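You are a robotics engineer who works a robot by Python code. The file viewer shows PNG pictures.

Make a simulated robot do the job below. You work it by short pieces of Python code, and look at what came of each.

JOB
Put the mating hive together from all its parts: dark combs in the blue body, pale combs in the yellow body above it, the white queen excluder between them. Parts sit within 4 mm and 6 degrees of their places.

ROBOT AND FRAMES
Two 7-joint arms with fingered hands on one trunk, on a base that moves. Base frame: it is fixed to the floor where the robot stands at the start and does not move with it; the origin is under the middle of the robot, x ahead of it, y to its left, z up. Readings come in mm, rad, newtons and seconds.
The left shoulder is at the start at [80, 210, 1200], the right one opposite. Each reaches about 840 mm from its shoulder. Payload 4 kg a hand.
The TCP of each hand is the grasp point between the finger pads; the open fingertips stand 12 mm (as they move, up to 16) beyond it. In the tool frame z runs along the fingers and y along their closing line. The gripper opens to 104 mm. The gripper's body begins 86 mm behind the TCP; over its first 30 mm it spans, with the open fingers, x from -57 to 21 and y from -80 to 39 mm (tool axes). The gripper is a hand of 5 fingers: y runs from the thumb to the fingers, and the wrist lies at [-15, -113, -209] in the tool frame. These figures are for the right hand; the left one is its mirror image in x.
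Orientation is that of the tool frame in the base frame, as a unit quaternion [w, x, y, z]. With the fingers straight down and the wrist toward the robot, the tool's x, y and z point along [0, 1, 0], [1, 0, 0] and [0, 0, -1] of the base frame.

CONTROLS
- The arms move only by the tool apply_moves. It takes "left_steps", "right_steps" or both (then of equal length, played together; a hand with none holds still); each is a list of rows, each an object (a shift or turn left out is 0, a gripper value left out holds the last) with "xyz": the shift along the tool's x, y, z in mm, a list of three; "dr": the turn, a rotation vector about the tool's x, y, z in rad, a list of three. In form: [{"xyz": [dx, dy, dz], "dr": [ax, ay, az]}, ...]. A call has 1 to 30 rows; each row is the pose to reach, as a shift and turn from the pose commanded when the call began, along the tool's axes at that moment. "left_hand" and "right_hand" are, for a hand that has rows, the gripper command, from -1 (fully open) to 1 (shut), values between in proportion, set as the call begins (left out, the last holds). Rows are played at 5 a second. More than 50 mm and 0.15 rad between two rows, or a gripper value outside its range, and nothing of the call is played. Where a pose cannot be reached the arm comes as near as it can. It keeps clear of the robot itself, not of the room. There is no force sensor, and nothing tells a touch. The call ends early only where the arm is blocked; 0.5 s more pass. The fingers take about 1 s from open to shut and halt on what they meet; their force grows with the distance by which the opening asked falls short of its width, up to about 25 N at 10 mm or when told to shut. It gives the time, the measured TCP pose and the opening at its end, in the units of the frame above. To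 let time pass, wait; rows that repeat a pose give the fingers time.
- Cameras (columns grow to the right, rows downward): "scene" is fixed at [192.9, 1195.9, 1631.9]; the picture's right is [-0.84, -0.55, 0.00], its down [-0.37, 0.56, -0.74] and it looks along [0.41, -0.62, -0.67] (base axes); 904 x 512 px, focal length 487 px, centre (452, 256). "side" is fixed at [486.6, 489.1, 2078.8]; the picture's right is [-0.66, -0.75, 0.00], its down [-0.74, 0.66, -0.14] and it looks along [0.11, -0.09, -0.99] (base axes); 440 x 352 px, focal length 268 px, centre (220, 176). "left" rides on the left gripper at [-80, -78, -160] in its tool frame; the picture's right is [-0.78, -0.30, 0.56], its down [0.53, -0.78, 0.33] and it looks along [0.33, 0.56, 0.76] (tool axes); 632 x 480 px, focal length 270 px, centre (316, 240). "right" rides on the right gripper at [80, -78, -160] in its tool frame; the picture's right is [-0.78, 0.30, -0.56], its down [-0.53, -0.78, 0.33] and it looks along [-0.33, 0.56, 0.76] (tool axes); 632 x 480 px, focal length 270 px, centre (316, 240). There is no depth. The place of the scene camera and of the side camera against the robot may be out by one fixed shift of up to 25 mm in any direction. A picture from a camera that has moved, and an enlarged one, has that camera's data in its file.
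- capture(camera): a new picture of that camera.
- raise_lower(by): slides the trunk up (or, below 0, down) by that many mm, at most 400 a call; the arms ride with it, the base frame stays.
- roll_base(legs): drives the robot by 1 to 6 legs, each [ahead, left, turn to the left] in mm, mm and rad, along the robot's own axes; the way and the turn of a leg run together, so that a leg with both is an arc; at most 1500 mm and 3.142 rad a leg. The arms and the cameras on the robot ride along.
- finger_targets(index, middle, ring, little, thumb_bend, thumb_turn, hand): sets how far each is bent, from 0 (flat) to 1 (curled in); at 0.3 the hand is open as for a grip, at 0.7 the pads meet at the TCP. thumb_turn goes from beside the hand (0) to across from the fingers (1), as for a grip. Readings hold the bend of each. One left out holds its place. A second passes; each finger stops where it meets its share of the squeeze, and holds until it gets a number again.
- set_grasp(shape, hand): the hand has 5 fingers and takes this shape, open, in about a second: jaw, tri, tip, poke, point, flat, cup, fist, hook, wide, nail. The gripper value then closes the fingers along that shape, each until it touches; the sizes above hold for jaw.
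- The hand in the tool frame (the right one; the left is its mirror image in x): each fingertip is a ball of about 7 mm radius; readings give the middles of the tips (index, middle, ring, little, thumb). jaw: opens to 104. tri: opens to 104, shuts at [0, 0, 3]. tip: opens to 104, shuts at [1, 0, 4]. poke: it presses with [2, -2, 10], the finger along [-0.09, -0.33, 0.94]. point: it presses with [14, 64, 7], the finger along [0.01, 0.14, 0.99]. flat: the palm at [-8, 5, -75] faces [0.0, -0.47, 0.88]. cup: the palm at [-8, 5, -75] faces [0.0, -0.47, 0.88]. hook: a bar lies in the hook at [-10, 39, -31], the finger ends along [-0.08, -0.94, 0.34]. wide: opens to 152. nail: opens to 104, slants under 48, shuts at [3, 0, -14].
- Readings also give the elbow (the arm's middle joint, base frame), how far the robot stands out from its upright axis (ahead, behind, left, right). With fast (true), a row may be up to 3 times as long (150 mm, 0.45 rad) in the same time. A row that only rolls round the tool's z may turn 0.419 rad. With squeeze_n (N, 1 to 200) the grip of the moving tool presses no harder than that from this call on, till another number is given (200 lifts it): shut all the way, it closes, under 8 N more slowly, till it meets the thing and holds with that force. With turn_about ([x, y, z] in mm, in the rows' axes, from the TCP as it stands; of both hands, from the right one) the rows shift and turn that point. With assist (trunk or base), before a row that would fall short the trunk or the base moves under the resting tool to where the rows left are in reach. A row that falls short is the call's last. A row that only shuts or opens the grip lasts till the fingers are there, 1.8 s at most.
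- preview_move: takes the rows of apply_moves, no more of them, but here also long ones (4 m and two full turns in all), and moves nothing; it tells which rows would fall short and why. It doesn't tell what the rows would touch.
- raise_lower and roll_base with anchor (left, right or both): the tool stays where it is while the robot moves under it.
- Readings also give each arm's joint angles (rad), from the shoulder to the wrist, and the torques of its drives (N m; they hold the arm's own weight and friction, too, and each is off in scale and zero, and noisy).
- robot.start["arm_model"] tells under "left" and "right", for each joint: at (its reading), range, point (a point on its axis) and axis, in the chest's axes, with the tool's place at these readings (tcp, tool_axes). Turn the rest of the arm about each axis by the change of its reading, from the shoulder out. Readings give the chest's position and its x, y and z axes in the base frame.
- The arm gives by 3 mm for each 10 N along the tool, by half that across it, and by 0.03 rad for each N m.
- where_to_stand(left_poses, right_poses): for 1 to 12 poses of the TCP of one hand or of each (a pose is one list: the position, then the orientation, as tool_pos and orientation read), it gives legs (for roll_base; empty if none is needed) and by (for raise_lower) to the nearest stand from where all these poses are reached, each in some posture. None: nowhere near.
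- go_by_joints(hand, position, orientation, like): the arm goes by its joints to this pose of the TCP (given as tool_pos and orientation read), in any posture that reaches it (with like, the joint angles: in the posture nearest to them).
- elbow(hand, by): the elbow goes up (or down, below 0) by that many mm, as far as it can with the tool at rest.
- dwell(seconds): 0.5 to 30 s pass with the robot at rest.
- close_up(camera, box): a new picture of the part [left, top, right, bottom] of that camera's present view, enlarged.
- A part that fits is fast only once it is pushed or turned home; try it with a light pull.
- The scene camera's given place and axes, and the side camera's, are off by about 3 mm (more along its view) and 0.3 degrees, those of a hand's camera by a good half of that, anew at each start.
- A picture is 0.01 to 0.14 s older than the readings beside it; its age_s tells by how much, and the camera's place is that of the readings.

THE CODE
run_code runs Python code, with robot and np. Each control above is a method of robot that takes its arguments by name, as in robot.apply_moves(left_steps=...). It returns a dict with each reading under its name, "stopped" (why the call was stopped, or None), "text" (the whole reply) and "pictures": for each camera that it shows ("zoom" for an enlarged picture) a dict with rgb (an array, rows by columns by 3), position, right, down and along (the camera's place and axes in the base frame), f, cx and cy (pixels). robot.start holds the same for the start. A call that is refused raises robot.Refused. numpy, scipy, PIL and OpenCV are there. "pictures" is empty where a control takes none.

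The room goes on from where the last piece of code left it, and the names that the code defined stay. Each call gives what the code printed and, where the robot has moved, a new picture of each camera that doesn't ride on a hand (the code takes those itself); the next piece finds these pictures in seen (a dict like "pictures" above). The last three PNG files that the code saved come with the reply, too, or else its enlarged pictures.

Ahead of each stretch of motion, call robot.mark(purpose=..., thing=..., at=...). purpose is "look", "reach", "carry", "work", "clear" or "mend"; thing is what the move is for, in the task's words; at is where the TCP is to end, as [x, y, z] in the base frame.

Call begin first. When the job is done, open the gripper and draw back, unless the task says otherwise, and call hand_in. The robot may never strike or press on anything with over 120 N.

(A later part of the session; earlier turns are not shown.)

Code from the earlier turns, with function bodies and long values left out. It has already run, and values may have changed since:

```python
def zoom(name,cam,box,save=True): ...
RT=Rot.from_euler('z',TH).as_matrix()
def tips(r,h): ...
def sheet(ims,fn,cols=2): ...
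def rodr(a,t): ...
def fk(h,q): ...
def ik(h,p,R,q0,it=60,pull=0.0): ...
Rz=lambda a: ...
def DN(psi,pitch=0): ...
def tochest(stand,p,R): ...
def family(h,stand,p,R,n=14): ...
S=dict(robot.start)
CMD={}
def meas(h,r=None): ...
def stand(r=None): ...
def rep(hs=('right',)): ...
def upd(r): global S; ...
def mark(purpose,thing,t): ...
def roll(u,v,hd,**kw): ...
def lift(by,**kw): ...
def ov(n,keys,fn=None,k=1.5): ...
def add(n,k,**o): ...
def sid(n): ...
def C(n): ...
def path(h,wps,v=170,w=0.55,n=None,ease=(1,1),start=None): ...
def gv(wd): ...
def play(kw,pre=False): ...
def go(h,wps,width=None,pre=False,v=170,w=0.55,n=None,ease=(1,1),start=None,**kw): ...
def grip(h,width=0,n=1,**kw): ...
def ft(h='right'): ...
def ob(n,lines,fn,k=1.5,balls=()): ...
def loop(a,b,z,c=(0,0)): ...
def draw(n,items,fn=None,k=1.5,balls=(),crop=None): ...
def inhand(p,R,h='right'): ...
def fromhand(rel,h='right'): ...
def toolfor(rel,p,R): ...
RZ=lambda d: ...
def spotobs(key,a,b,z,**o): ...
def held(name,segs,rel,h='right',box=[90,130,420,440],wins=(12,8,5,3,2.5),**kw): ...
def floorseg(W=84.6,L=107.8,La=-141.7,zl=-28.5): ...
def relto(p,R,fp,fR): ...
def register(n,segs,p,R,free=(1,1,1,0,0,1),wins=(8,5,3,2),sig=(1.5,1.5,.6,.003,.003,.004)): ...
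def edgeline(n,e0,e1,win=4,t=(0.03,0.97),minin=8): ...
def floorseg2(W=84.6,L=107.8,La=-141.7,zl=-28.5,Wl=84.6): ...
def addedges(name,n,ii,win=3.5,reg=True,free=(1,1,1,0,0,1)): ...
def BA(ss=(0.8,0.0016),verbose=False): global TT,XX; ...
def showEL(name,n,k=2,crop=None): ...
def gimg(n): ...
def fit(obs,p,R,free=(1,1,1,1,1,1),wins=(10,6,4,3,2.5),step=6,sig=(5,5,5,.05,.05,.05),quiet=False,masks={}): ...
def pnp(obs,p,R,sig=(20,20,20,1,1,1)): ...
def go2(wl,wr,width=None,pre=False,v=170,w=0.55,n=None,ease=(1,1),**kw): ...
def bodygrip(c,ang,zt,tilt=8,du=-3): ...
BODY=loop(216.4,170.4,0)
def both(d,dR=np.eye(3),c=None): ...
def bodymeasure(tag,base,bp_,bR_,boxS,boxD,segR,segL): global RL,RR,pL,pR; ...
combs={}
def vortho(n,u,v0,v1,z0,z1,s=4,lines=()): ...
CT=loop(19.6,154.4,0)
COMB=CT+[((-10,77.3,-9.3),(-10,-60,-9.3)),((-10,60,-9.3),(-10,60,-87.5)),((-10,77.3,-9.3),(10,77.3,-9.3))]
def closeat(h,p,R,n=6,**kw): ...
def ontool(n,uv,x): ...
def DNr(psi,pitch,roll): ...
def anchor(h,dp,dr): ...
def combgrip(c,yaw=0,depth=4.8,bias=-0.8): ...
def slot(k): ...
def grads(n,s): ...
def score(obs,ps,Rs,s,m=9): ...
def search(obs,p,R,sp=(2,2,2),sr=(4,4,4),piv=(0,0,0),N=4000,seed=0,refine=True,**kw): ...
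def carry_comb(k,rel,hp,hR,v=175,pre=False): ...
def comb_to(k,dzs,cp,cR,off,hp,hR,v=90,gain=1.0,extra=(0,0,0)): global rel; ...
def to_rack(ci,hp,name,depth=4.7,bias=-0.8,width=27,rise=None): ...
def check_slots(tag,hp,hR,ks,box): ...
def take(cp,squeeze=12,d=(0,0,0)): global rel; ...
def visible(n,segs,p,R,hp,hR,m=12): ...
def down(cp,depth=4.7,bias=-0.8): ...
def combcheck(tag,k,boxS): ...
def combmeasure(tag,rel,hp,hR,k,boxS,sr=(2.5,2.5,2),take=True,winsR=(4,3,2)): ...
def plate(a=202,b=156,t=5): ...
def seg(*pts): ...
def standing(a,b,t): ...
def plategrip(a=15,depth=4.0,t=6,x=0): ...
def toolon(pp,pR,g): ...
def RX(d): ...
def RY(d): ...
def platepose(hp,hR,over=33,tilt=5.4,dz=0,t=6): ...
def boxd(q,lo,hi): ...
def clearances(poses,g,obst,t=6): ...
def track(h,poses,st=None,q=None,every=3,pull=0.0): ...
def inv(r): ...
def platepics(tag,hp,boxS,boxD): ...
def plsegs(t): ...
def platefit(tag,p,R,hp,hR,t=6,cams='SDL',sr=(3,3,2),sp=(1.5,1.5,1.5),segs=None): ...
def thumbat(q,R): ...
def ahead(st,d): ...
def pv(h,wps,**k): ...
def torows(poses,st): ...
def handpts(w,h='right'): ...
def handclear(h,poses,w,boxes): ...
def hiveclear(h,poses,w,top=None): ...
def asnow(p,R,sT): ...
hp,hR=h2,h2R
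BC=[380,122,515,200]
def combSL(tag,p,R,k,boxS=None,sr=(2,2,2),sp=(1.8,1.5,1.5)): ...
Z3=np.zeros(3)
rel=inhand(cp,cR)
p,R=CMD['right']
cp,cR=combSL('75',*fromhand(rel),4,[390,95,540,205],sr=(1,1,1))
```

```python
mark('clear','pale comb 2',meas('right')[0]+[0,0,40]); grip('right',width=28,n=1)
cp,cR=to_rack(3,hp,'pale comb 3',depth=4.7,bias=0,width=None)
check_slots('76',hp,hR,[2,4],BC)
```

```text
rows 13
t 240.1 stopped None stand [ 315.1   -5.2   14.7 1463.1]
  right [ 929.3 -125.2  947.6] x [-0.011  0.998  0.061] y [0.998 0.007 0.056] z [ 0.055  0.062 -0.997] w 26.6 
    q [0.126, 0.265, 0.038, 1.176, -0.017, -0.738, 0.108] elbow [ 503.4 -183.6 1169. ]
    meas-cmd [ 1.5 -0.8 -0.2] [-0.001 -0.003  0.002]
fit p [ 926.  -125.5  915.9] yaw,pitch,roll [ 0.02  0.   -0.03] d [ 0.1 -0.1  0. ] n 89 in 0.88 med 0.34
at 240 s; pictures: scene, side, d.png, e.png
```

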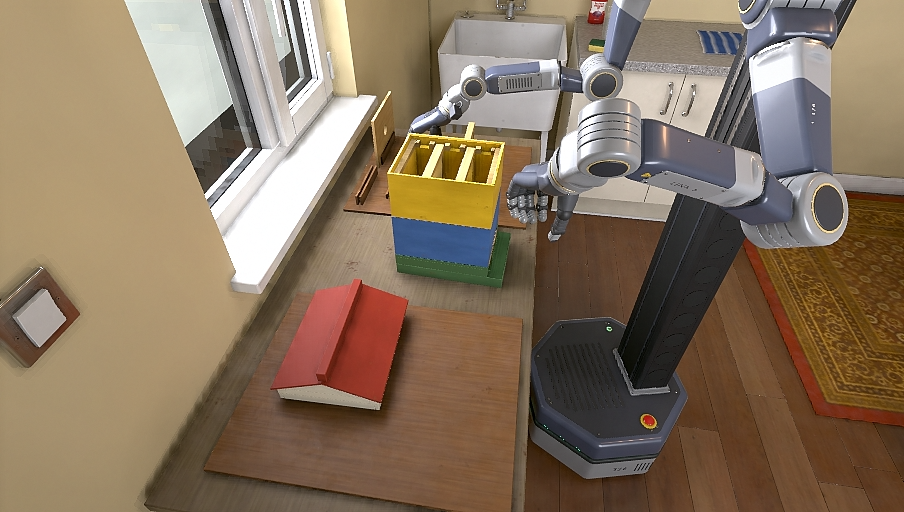

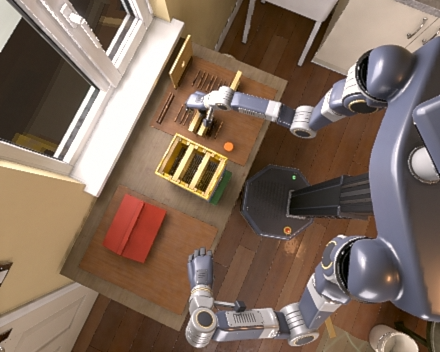

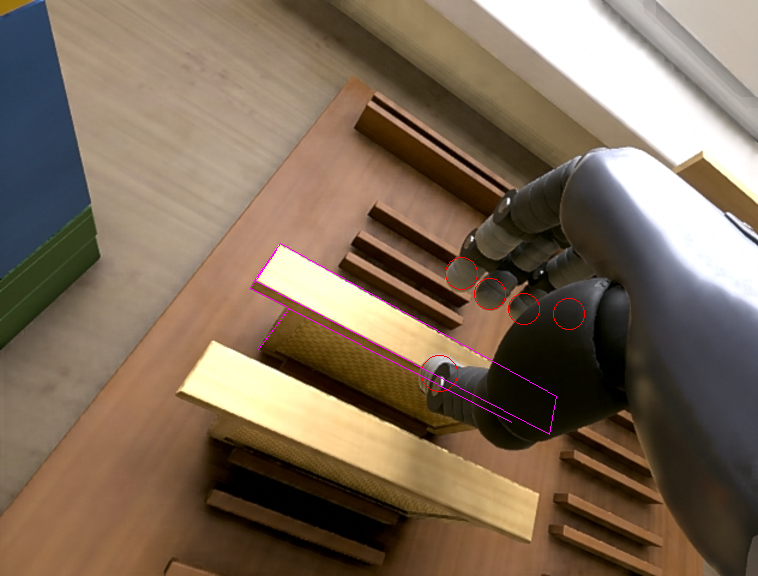

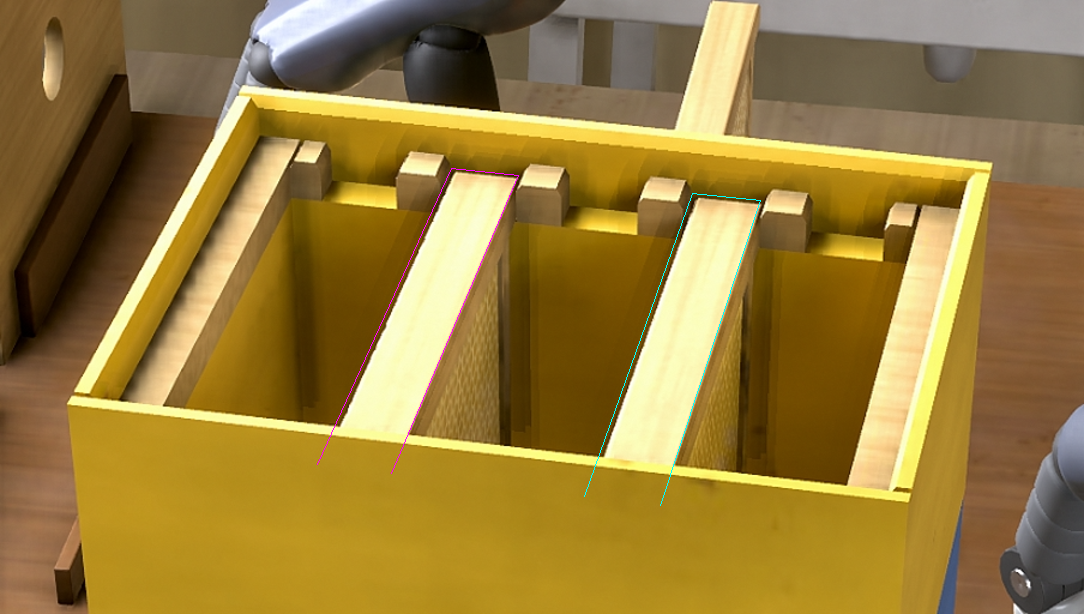

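```python
e=down(cp,depth=4.5,bias=0)
if abs(e[0])<1.6 and abs(e[2])<1.4 and S['right_joint torques'][5]>0.1:
    cp,cR=take(cp,10);carry_comb(3,rel,hp,hR,pre=True)
```

```text
rows 5
t 241.5 stopped None stand [ 315.1   -5.2   14.7 1463.1]
  right [ 925.6 -124.4  916.1] x [-0.008  0.998  0.061] y [0.999 0.005 0.051] z [ 0.051  0.061 -0.997] w 26.6 
    q [0.124, 0.267, 0.038, 1.07, -0.023, -0.634, 0.117] elbow [ 503.4 -183.6 1169. ]
    meas-cmd [-0.  -1.   0.2] [-0.001  0.001 -0.001]
  off target [-0.2 -0.2  0.5] J6 0.96 tips [[20.8, 7.4, -2.3], [20.3, -9.1, -3.8], [21.3, -26.7, -1.0], [23.6, -42.8, 11.0], [-22.7, 1.1, -4.5]]
t 243.3 stopped None stand [ 315.1   -5.2   14.7 1463.1]
  right [ 925.9 -124.4  916.4] x [-0.012  0.998  0.061] y [0.998 0.009 0.056] z [ 0.055  0.062 -0.997] w 12.8 
    q [0.124, 0.267, 0.038, 1.07, -0.021, -0.634, 0.113] elbow [ 503.4 -183.6 1169. ]
    meas-cmd [ 0.2 -1.   0.5] [-0.001 -0.004  0.004]
fit p [ 924.2 -125.5  915.9] yaw,pitch,roll [-0.78 -0.83 -0.38] d [-0.4 -0.1  0. ] n 82 in 0.9 med 0.25
  tips [[14.8, 7.3, -2.6], [16.6, -9.4, -3.9], [15.2, -26.5, -2.3], [12.4, -42.1, 10.1], [-15.7, 1.1, -3.4]]
clearance 10.1
rows 17
every row is in reach
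right fingertips at the last pose, as now bent (base frame): [[713.0, 460.0, 1191.0], [721.0, 445.0, 1190.0], [726.0, 429.0, 1192.0], [729.0, 413.0, 1204.0], [688.0, 443.0, 1191.0]]
at 243 s; pictures: scene, side, d.png
```

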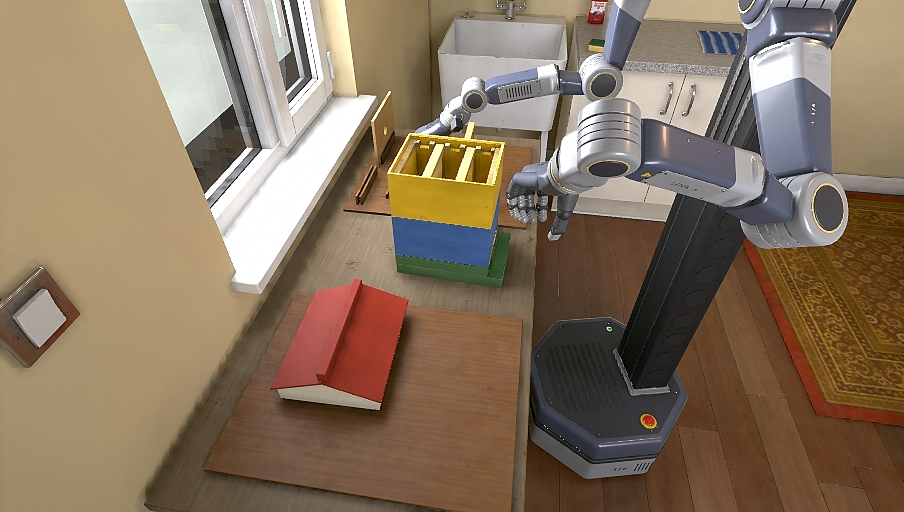

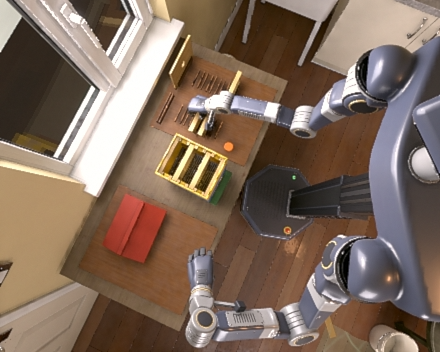

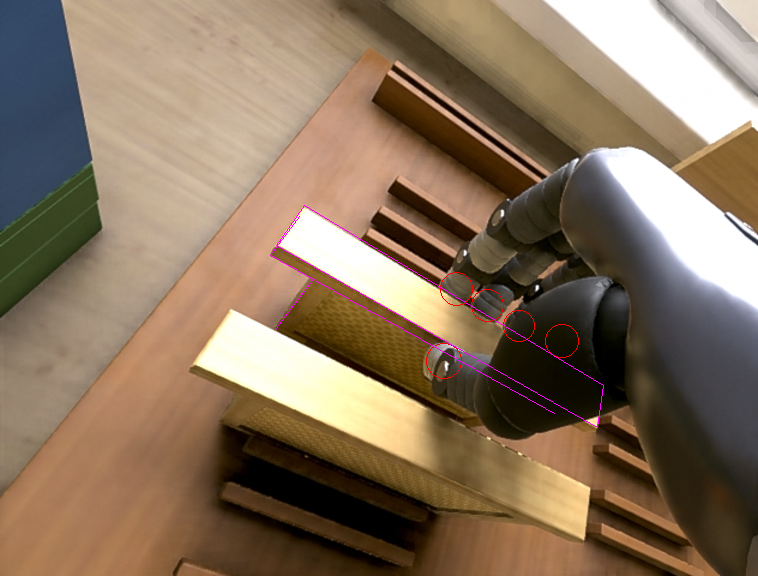

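```python
mark('carry','pale comb 3',toolfor(rel,slot(3),hR)[0])
go('right',[toolfor(rel,[cp[0],cp[1],1014],cR)],v=150);rep(['right'])
zoom('Rg','right',[100,100,420,440]);p,R=fromhand(rel)
c2,c2R=search({'Rg':COMB},p,R,sp=(1,1,1.5),sr=(1.5,2,2),N=2000,piv=(0,0,-5))
print(np.round(c2-p,1),'  tips',np.round((tips(S,'right')@RT-c2)@c2R,1).tolist())
draw('Rg',[(COMB,c2,c2R)],'d.png',balls=list(tips(S,'right')),k=1.2)
```

```text
rows 5
t 244.7 stopped None stand [ 315.1   -5.2   14.7 1463.1]
  right [ 926.2 -123.9 1013.9] x [-0.01   0.998  0.063] y [0.998 0.006 0.055] z [ 0.054  0.064 -0.997] w 12.2 
    q [0.12, 0.265, 0.04, 1.4, -0.019, -0.962, 0.11] elbow [ 503.4 -183.6 1169. ]
    meas-cmd [ 0.2 -0.5 -0. ] [ 0.001 -0.002  0.001]
fit p [ 925.7 -124.4 1012.2] yaw,pitch,roll [-4.47 -0.53 -1.94] d [ 0.1  0.1 -0.2] n 82 in 0.95 med 0.28
[ 1.2  0.7 -1.3]   tips [[14.4, 8.2, -1.6], [14.8, -8.7, -2.4], [15.5, -26.0, -0.3], [13.8, -42.4, 10.2], [-15.8, -0.1, -2.3]]
at 245 s; pictures: scene, side, d.png
```

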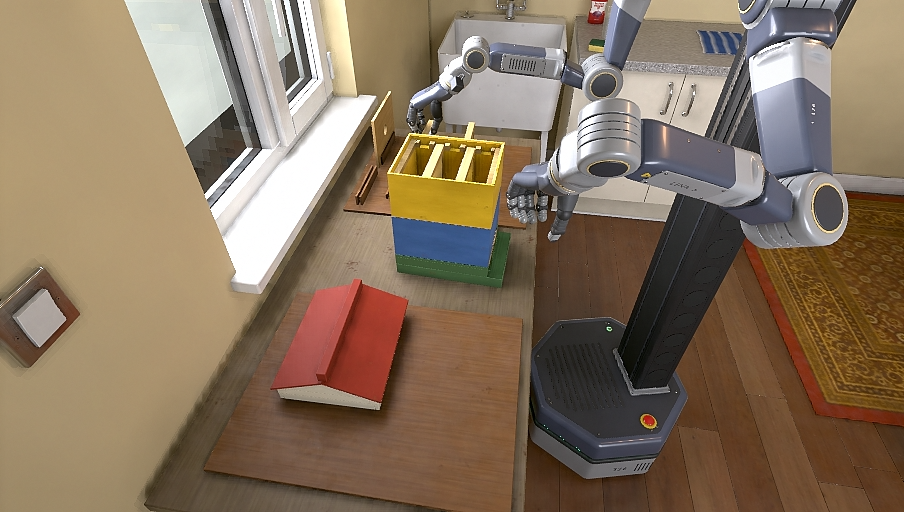

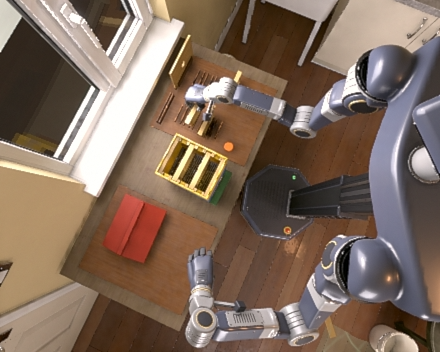

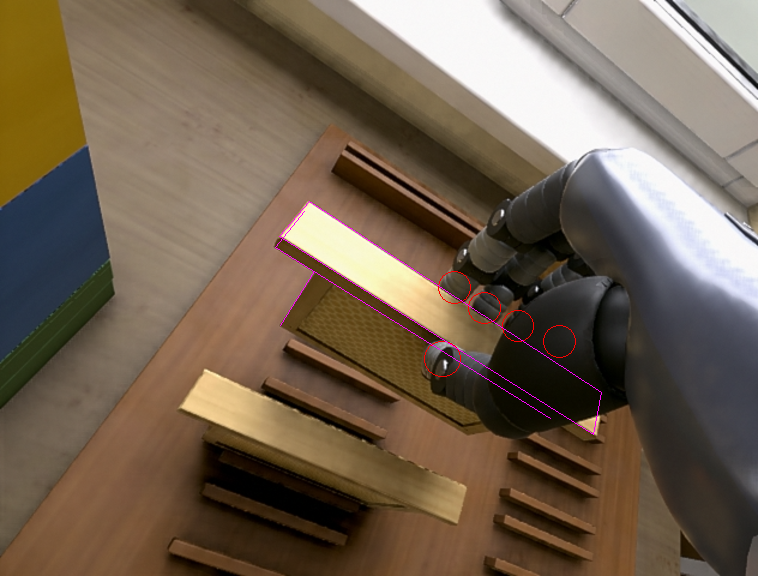

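```python
zoom('Sg','scene',[395,95,455,145])
ce=seg([9.8,77.2,0],[-9.8,77.2,0])+seg([-10,77.3,-9.3],[-10,20,-9.3])
c2,c2R=search({'Rg':COMB+seg([-9.8,-77.2,0],[9.8,-77.2,0]),'Sg':seg([9.8,-77.2,0],[-9.8,-77.2,0],[-9.8,-20,0])+seg([9.8,-77.2,0],[9.8,-45,0])},p,R,sp=(1,1,2),sr=(2,2,3),N=4000,piv=(0,0,-5))
print(np.round(c2-p,1),'  tips',np.round((tips(S,'right')@RT-c2)@c2R,1).tolist())
sheet([draw('Rg',[(COMB,c2,c2R)],None,k=1.6,crop=(180,120,560,440)),draw('Sg',[(CT,c2,c2R)],None,k=1,balls=list(tips(S,'right')))],'a.png',2)
```

```text
fit p [ 925.  -124.1 1014. ] yaw,pitch,roll [-4.57 -1.06 -2.59] d [ 0.1 -0.1  0.1] n 121 in 0.79 med 0.38
[0.5 1.  0.6]   tips [[15.1, 8.0, -3.5], [15.5, -8.8, -4.5], [16.2, -26.1, -2.6], [14.7, -42.6, 7.7], [-15.1, -0.3, -4.0]]
at 245 s; pictures: a.png
```

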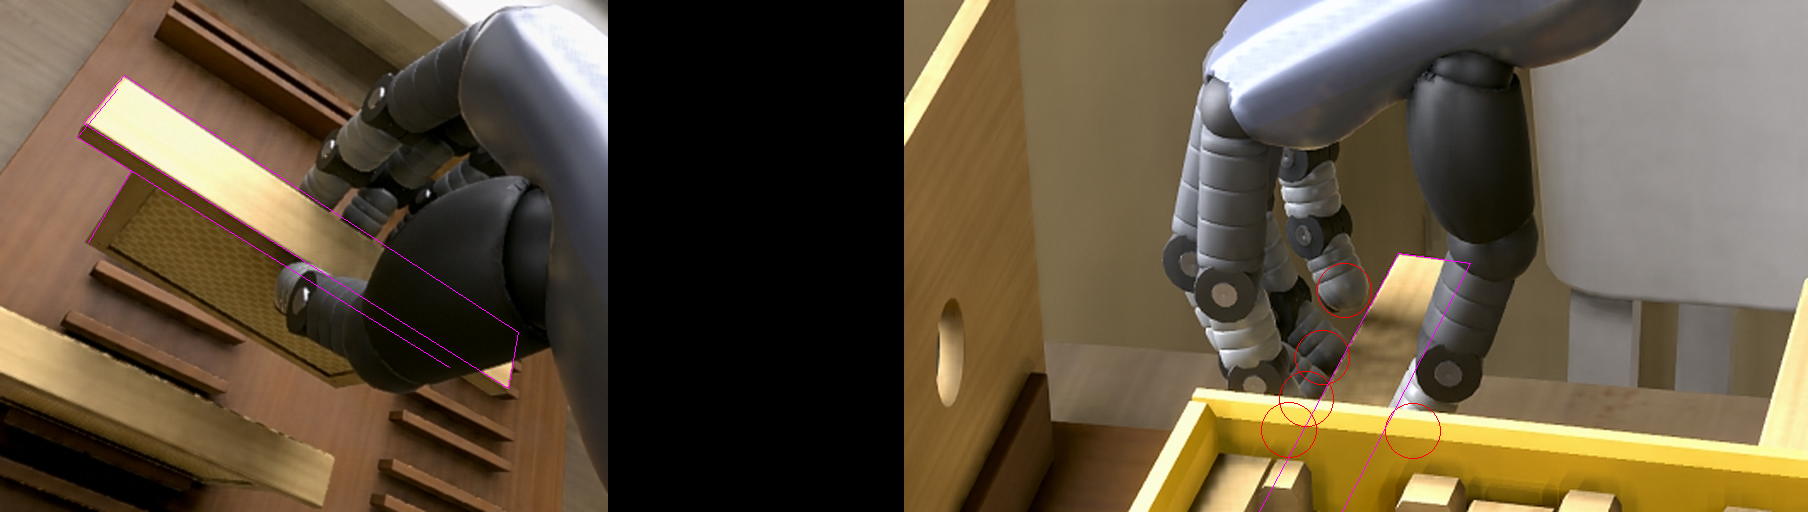

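```python
rel=inhand(c2,c2R);carry_comb(3,rel,hp,hR); rep(['right'])
cp,cR=combSL('77',*fromhand(rel),3,[385,65,535,200])
```

```text
clearance 10.1
rows 14
t 248.0 stopped None stand [ 315.1   -5.2   14.7 1462.7]
  right [ 824.5  117.  1193.5] x [-0.047  0.993  0.109] y [0.998 0.044 0.036] z [ 0.031  0.11  -0.993] w 12.1 
    q [-0.358, 0.572, -0.244, 1.669, -0.281, -1.66, 0.74] elbow [ 564.1 -109.6 1197.4]
    meas-cmd [-0.9  1.  -1.5] [-0.     0.001  0.005]
fit p [ 824.1  115.8 1098.9] yaw,pitch,roll [-2.42  0.    0.  ] d [ 0.2  0.8 -0.1] n 195 in 0.86 med 0.27
fit p [ 825.3  114.6 1195. ] yaw,pitch,roll [0.09 0.36 1.22] d [ 0.3 -0.2 -0.2] n 347 in 0.85 med 0.47
by hand [ -0.5   1.8 109.4] | comb - slot [  1.5  -0.3 110.8] yaw,pitch,roll [2.6 0.4 1.2] ends [array([ -2.1,  -0.2, 112.5]), array([  5. ,  -0. , 109.2])]
tips [[12.9, 9.1, -4.4], [13.6, -7.8, -6.4], [13.3, -23.5, -3.7], [10.9, -40.9, 7.2], [-17.2, 1.8, -5.7]] J6 0.92
at 248 s; pictures: scene, side, a.png
```

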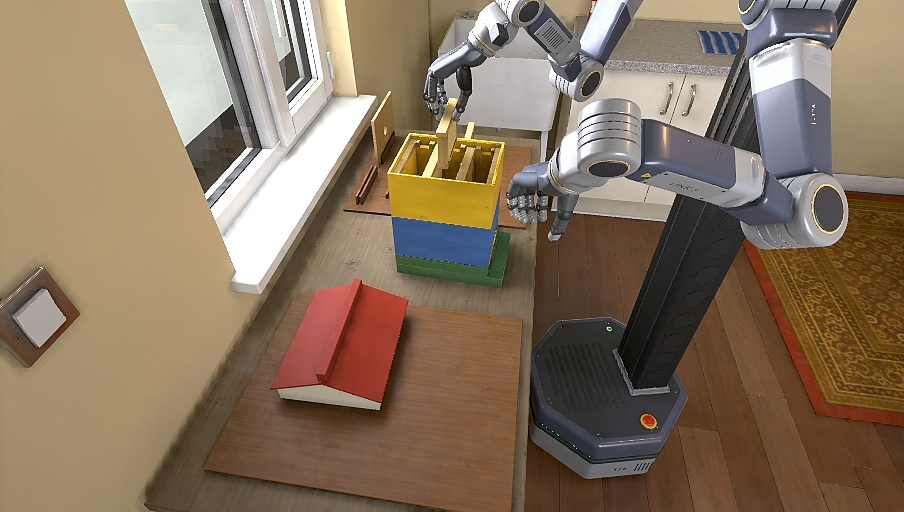

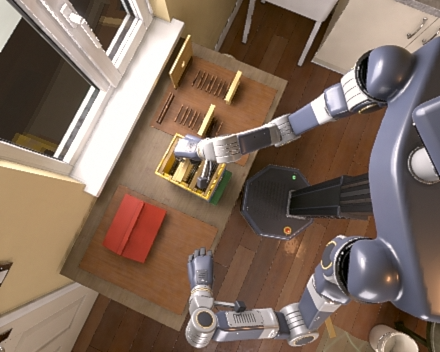

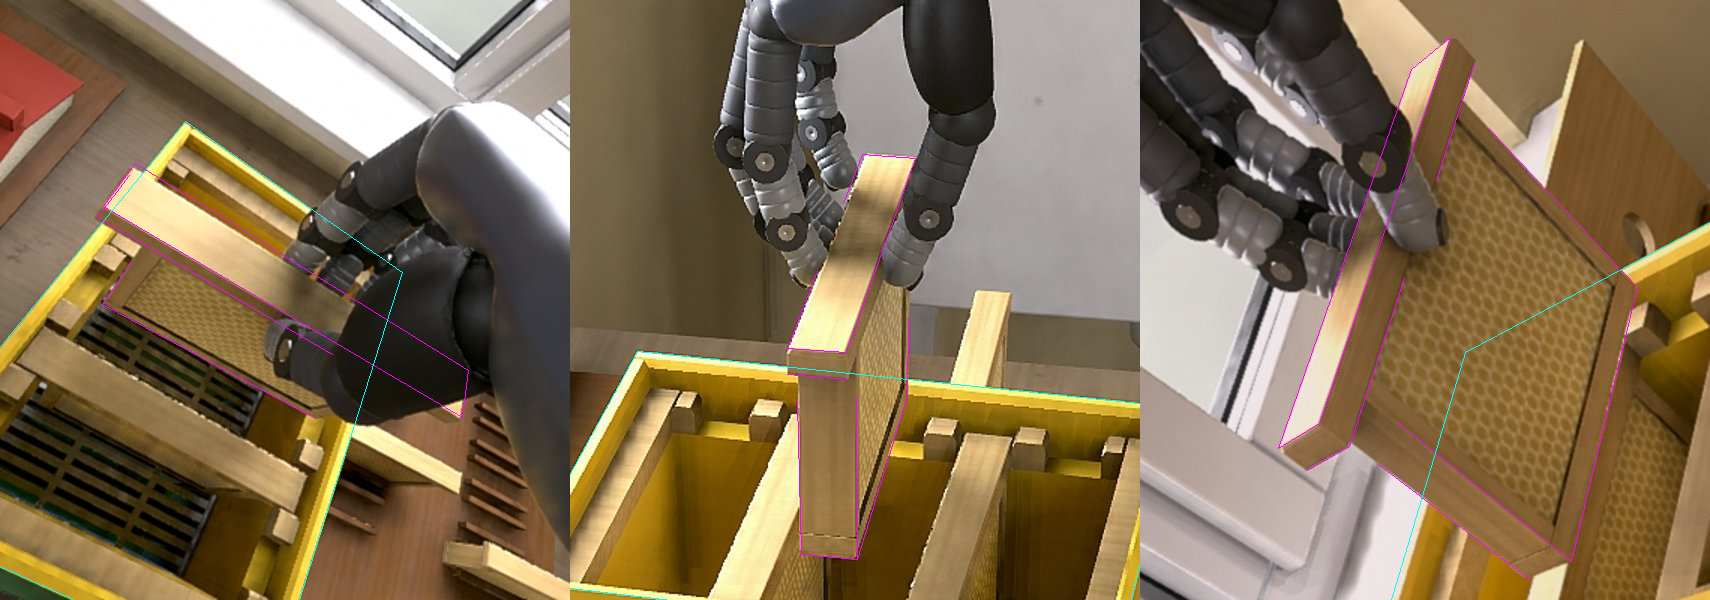

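```python
comb_to(3,[94,29],cp,cR,Z3,hp,hR); rep(['right'])
cp,cR=combSL('78',*fromhand(rel),3,[385,95,535,205],sr=(1,1,1.5))
```

```text
rows 7
t 249.8 stopped None stand [ 315.1   -5.2   14.7 1462.7]
  right [ 824.2  116.9 1113.2] x [0.002 0.997 0.082] y [ 0.999 -0.006  0.042] z [ 0.043  0.082 -0.996] w 12.1 
    q [-0.37, 0.433, -0.267, 1.545, -0.367, -1.457, 0.878] elbow [ 535.9 -130.5 1185. ]
    meas-cmd [0.1 0.5 0.1] [-0.006  0.001  0.   ]
fit p [ 824.   115.5 1098.7] yaw,pitch,roll [-2.48  0.    0.  ] d [ 0.2  0.6 -0.3] n 216 in 0.89 med 0.24
fit p [ 824.6  115.5 1112.6] yaw,pitch,roll [-3.23 -0.52 -0.27] d [ 0.5 -0.3 -0.3] n 237 in 0.76 med 0.41
by hand [ 1.1 -0.4 30.6] | comb - slot [ 0.8  0.6 28.4] yaw,pitch,roll [-0.7 -0.5 -0.3] ends [array([ 1.8,  0.5, 28.1]), array([-0.1,  0.5, 28.8])]
tips [[13.1, 8.1, -2.3], [14.0, -8.7, -4.3], [13.9, -24.5, -1.6], [11.7, -41.8, 9.3], [-16.9, 0.6, -3.4]] J6 0.73
at 250 s; pictures: scene, side, a.png
```

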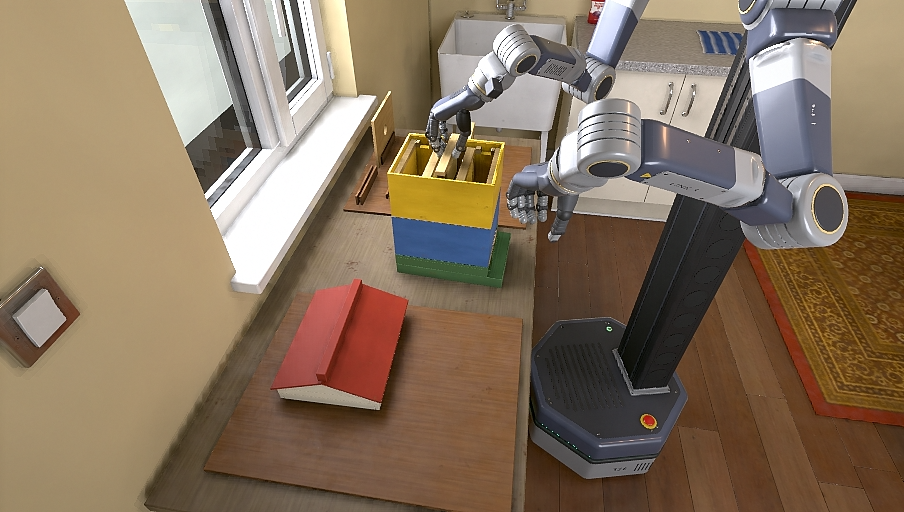

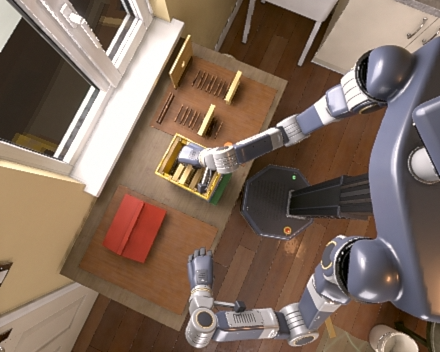

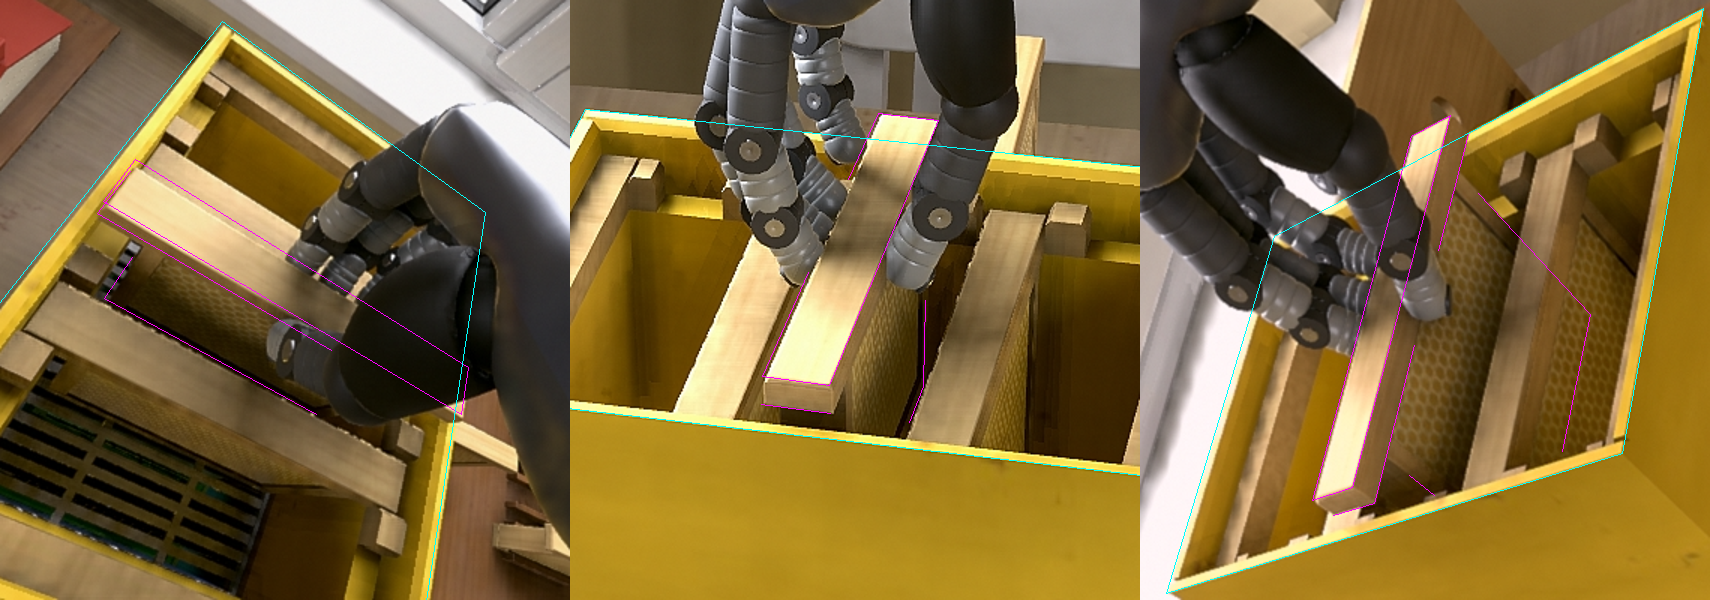

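```python
rel=inhand(cp,cR);p,R=CMD['right'];go('right',[(p+[-0.7,-0.5,-15.8],RZ(0.6)@R)],v=45,start=CMD['right']);rep(['right'])
cp,cR=combSL('79',*fromhand(rel),3,[385,95,535,205],sr=(1,1,1))
```

```text
rows 4
t 250.8 stopped None stand [ 315.1   -5.2   14.7 1462.7]
  right [ 822.9  116.3 1094.9] x [-0.002  0.996  0.084] y [ 0.999 -0.001  0.041] z [ 0.041  0.084 -0.996] w 13.0 
    q [-0.365, 0.403, -0.269, 1.524, -0.372, -1.408, 0.887] elbow [ 526.7 -138.7 1180.3]
    meas-cmd [-0.6  0.4 -2.4] [-0.004  0.002 -0.006]
fit p [ 824.   115.6 1098.7] yaw,pitch,roll [-2.48  0.    0.  ] d [ 0.2  0.6 -0.3] n 223 in 0.9 med 0.26
fit p [ 823.2  115.4 1096.5] yaw,pitch,roll [-3.7   2.09 -0.8 ] d [0.2 0.2 0.4] n 170 in 0.87 med 0.39
by hand [-0.6 -0.1 10.1] | comb - slot [-0.6  0.4 12.3] yaw,pitch,roll [-1.2  2.1 -0.8] ends [array([ 0.6,  0.2, 11.2]), array([-2.5,  0.3, 13.4])]
tips [[13.1, 8.2, -4.9], [14.4, -8.9, -5.9], [14.4, -24.6, -3.4], [11.9, -42.1, 7.3], [-15.9, 1.0, -5.5]] J6 0.8
at 251 s; pictures: scene, side, a.png
```

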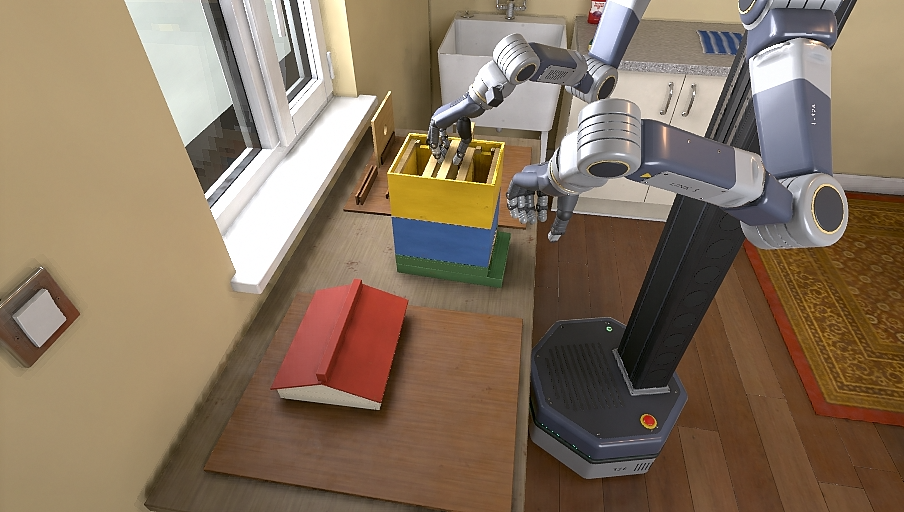

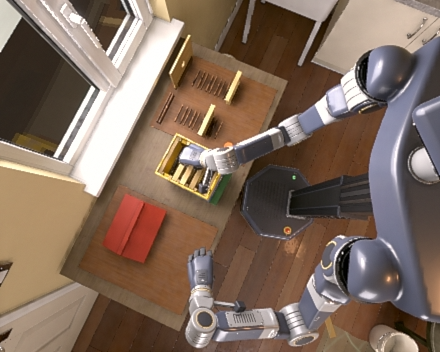

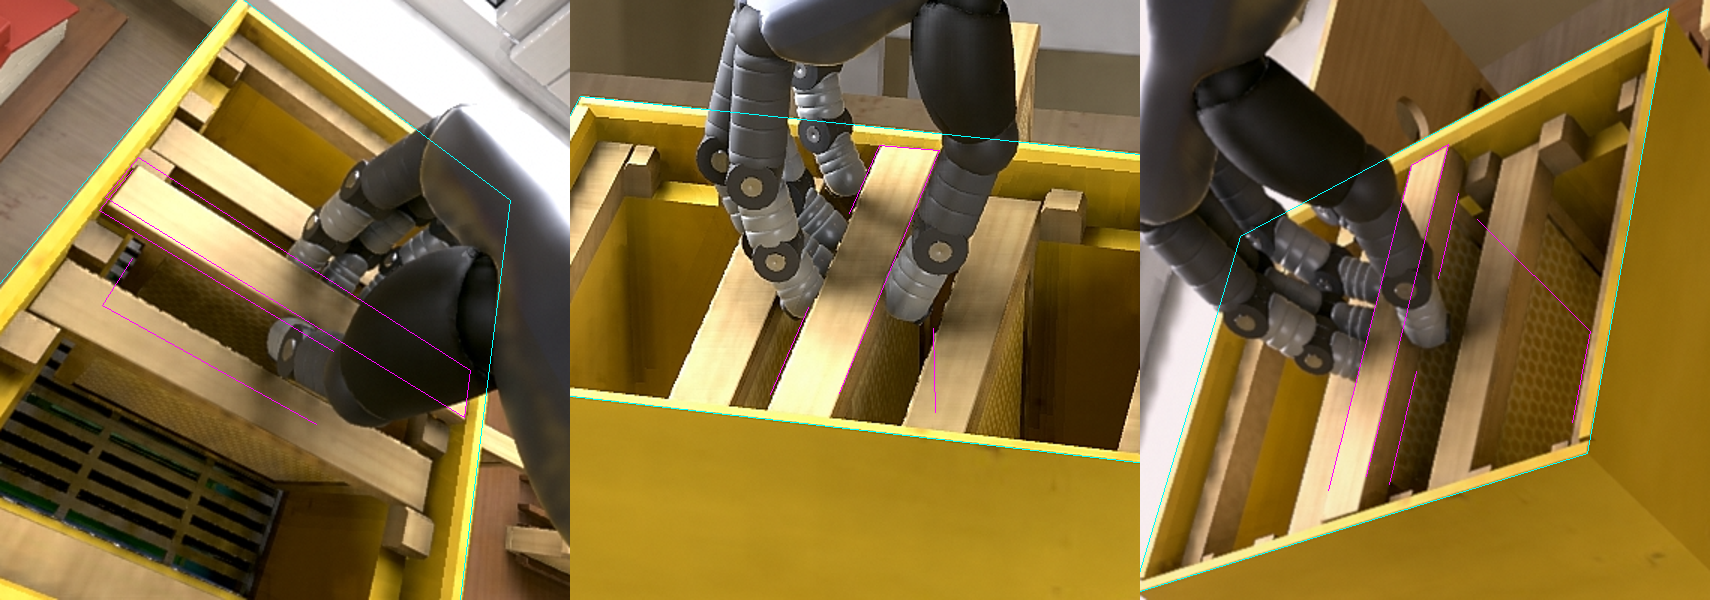

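```python
p,R=CMD['right'];go('right',[(p+[0.8,0,0],RZ(1.1)@R)],n=1,start=CMD['right'])
mark('clear','pale comb 3',meas('right')[0]+[0,0,40]); grip('right',width=25,n=2); rep(['right']); print(S['right_joint torques'])
check_slots('80',hp,hR,[2,3,4],BC)
zoom('R80','right',[60,70,420,450]);draw('R80',[(CT,slot(3),hR),(BODY,hp,hR)],'d.png',k=1.3)
```

```text
rows 1
t 252.8 stopped None stand [ 315.1   -5.2   14.7 1462.7]
  right [ 823.1  116.2 1096.5] x [-0.027  0.996  0.082] y [0.999 0.023 0.041] z [ 0.039  0.083 -0.996] w 23.9 
    q [-0.356, 0.405, -0.267, 1.527, -0.358, -1.398, 0.857] elbow [ 529.4 -136.9 1177.4]
    meas-cmd [-1.2  0.3 -0.8] [-0.006  0.002 -0.   ]
[0.01, 10.23, 0.51, 5.54, -0.49, 0.65, 0.05]
at 253 s; pictures: scene, side, e.png, d.png
```

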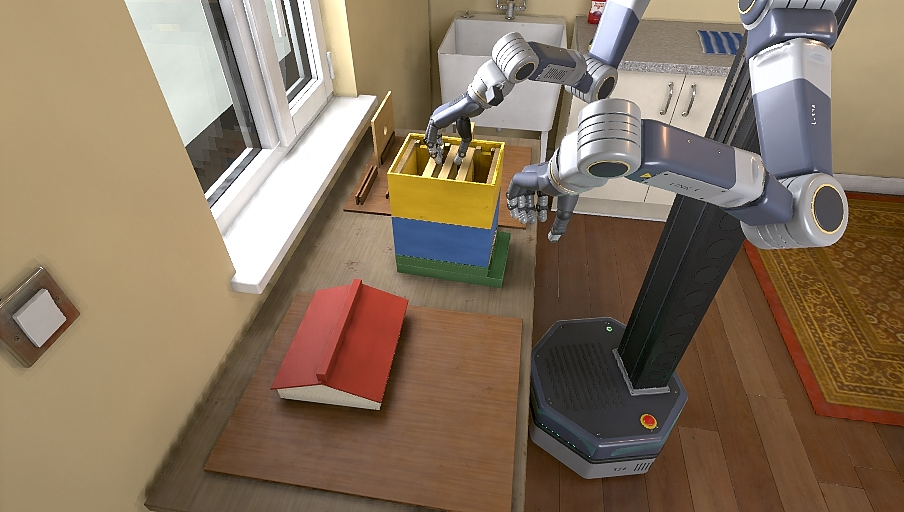

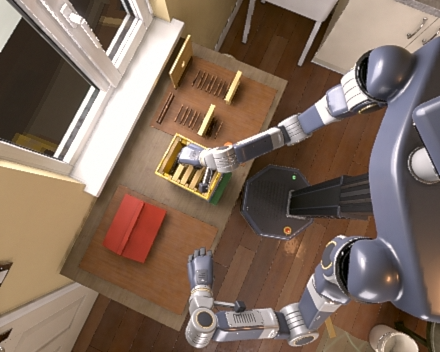

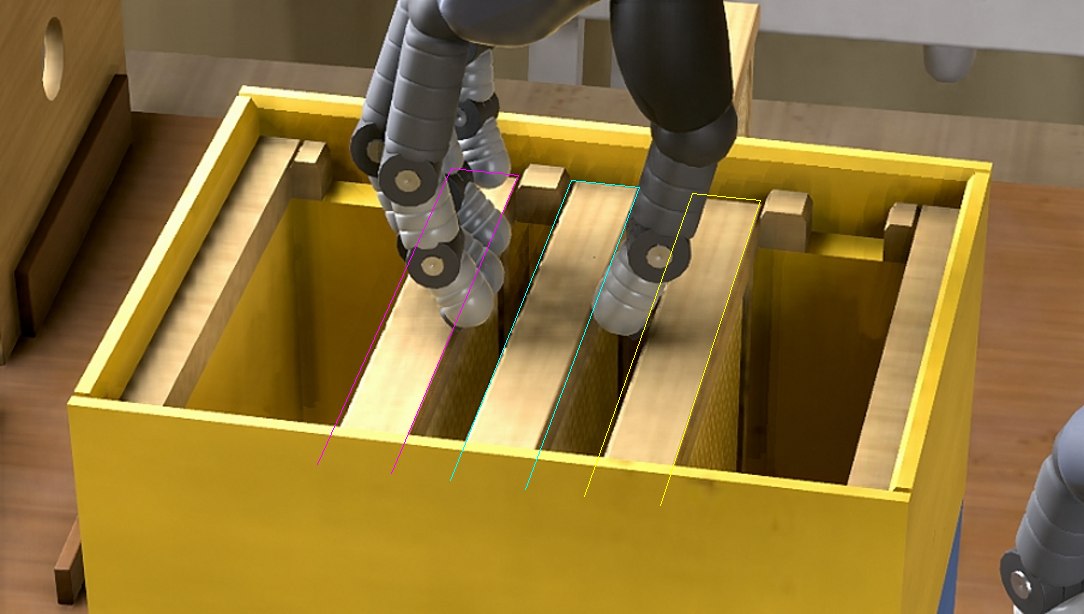

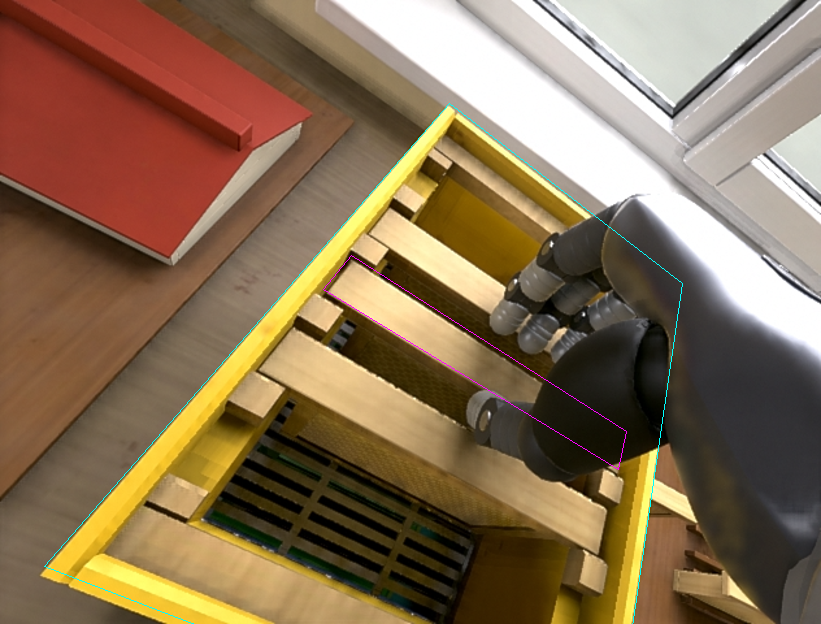

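```python
cp,cR=to_rack(2,hp,'pale comb 4',depth=4.9,bias=0,width=28.5)
if np.linalg.norm((cp-combs[2])[:2])<3.5:
    e=down(cp,depth=4.9,bias=0)
check_slots('81',hp,hR,[2,3,4],BC)
```

```text
rows 12
t 255.6 stopped None stand [ 315.1   -5.2   14.7 1463.4]
  right [ 881.  -125.2  945.3] x [-0.008  0.998  0.066] y [0.998 0.004 0.055] z [ 0.055  0.066 -0.996] w 26.7 
    q [0.126, 0.106, 0.017, 1.349, -0.028, -0.752, 0.143] elbow [ 455.4 -187.5 1159.8]
    meas-cmd [-1.  -0.5 -1.3] [-0.001 -0.001  0.004]
fit p [ 878.5 -125.1  916. ] yaw,pitch,roll [0.07 0.01 0.01] d [ 0.  -0.2  0. ] n 88 in 0.97 med 0.5
rows 5
t 257.0 stopped None stand [ 315.1   -5.2   14.7 1463.4]
  right [ 878.4 -123.6  916.3] x [-0.006  0.998  0.066] y [0.998 0.003 0.055] z [ 0.055  0.066 -0.996] w 26.7 
    q [0.12, 0.103, 0.016, 1.25, -0.038, -0.648, 0.157] elbow [ 454.8 -187.2 1162.8]
    meas-cmd [ 0.3 -0.6  0.8] [-0.001 -0.     0.003]
  off target [0.1 0.2 1.1] J6 0.84 tips [[22.3, 8.0, -2.5], [21.4, -9.0, -3.8], [22.2, -27.0, -0.4], [23.2, -42.4, 9.5], [-21.9, 2.0, -3.7]]
at 257 s; pictures: scene, side, d.png, e.png
```

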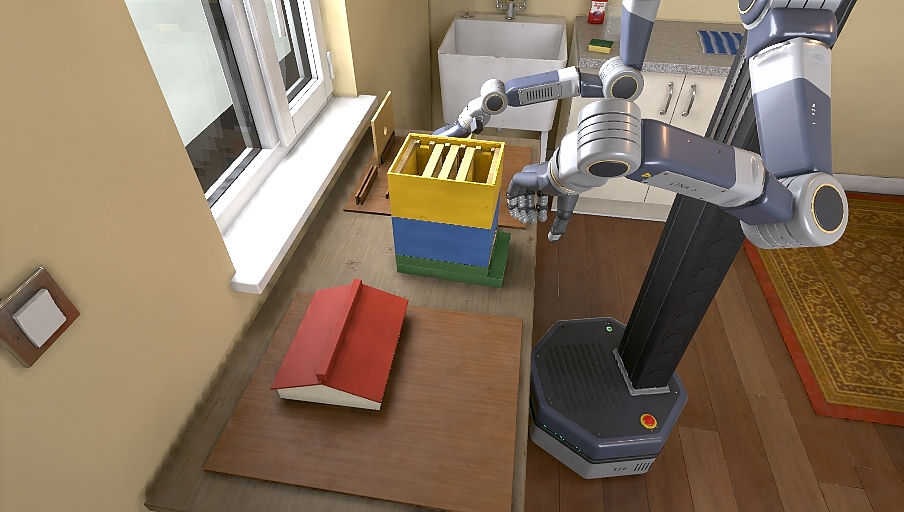

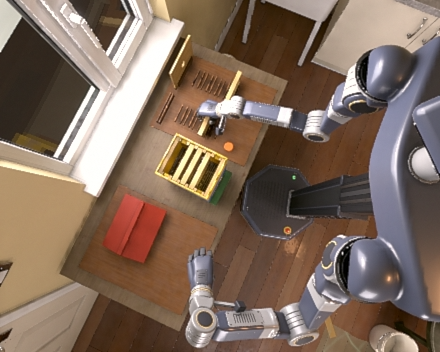

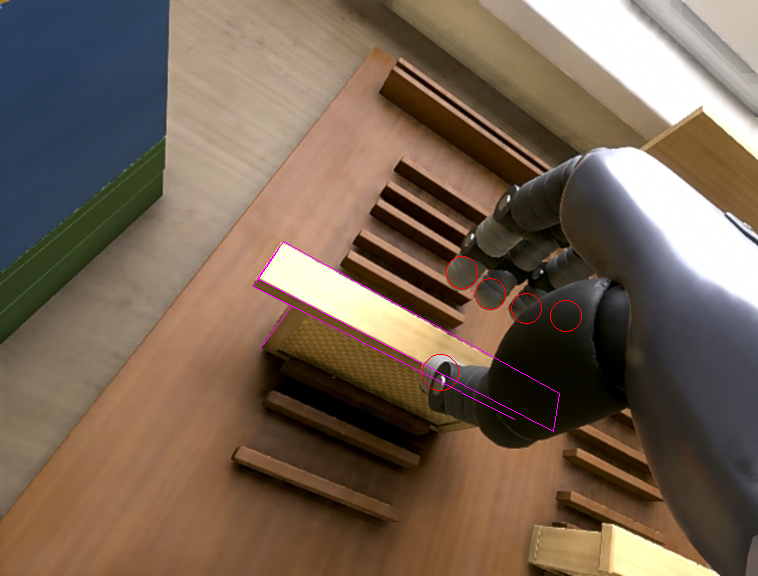

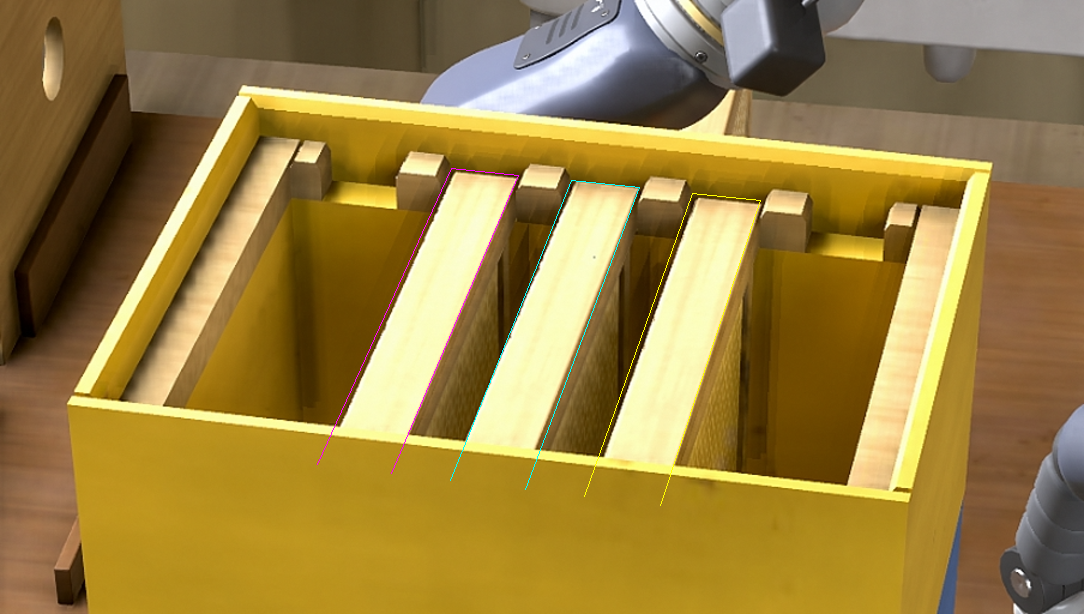

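```python
cp,cR=take(cp,10,d=(0,0,-1.0));carry_comb(1,rel,hp,hR,pre=True)
```

```text
t 258.3 stopped None stand [ 315.1   -5.2   14.7 1463.4]
  right [ 877.5 -122.9  913.8] x [-0.008  0.998  0.064] y [0.998 0.004 0.056] z [ 0.056  0.065 -0.996] w 13.3 
    q [0.12, 0.105, 0.016, 1.243, -0.037, -0.644, 0.154] elbow [ 454.  -190.8 1161.9]
    meas-cmd [-0.6  0.1 -0.7] [-0.002 -0.002  0.004]
fit p [ 877.9 -125.3  915.9] yaw,pitch,roll [-1.12  0.66 -0.29] d [-0.3 -0.2  0. ] n 82 in 0.9 med 0.24
  tips [[14.8, 8.9, -5.2], [15.0, -8.4, -5.4], [15.1, -25.9, -3.8], [11.1, -41.7, 7.5], [-15.8, 1.9, -6.1]]
clearance 10.1
rows 16
every row is in reach
right fingertips at the last pose, as now bent (base frame): [[779.0, 486.0, 1191.0], [785.0, 470.0, 1190.0], [792.0, 454.0, 1191.0], [794.0, 438.0, 1203.0], [754.0, 468.0, 1189.0]]
at 258 s; pictures: scene, side, d.png
```

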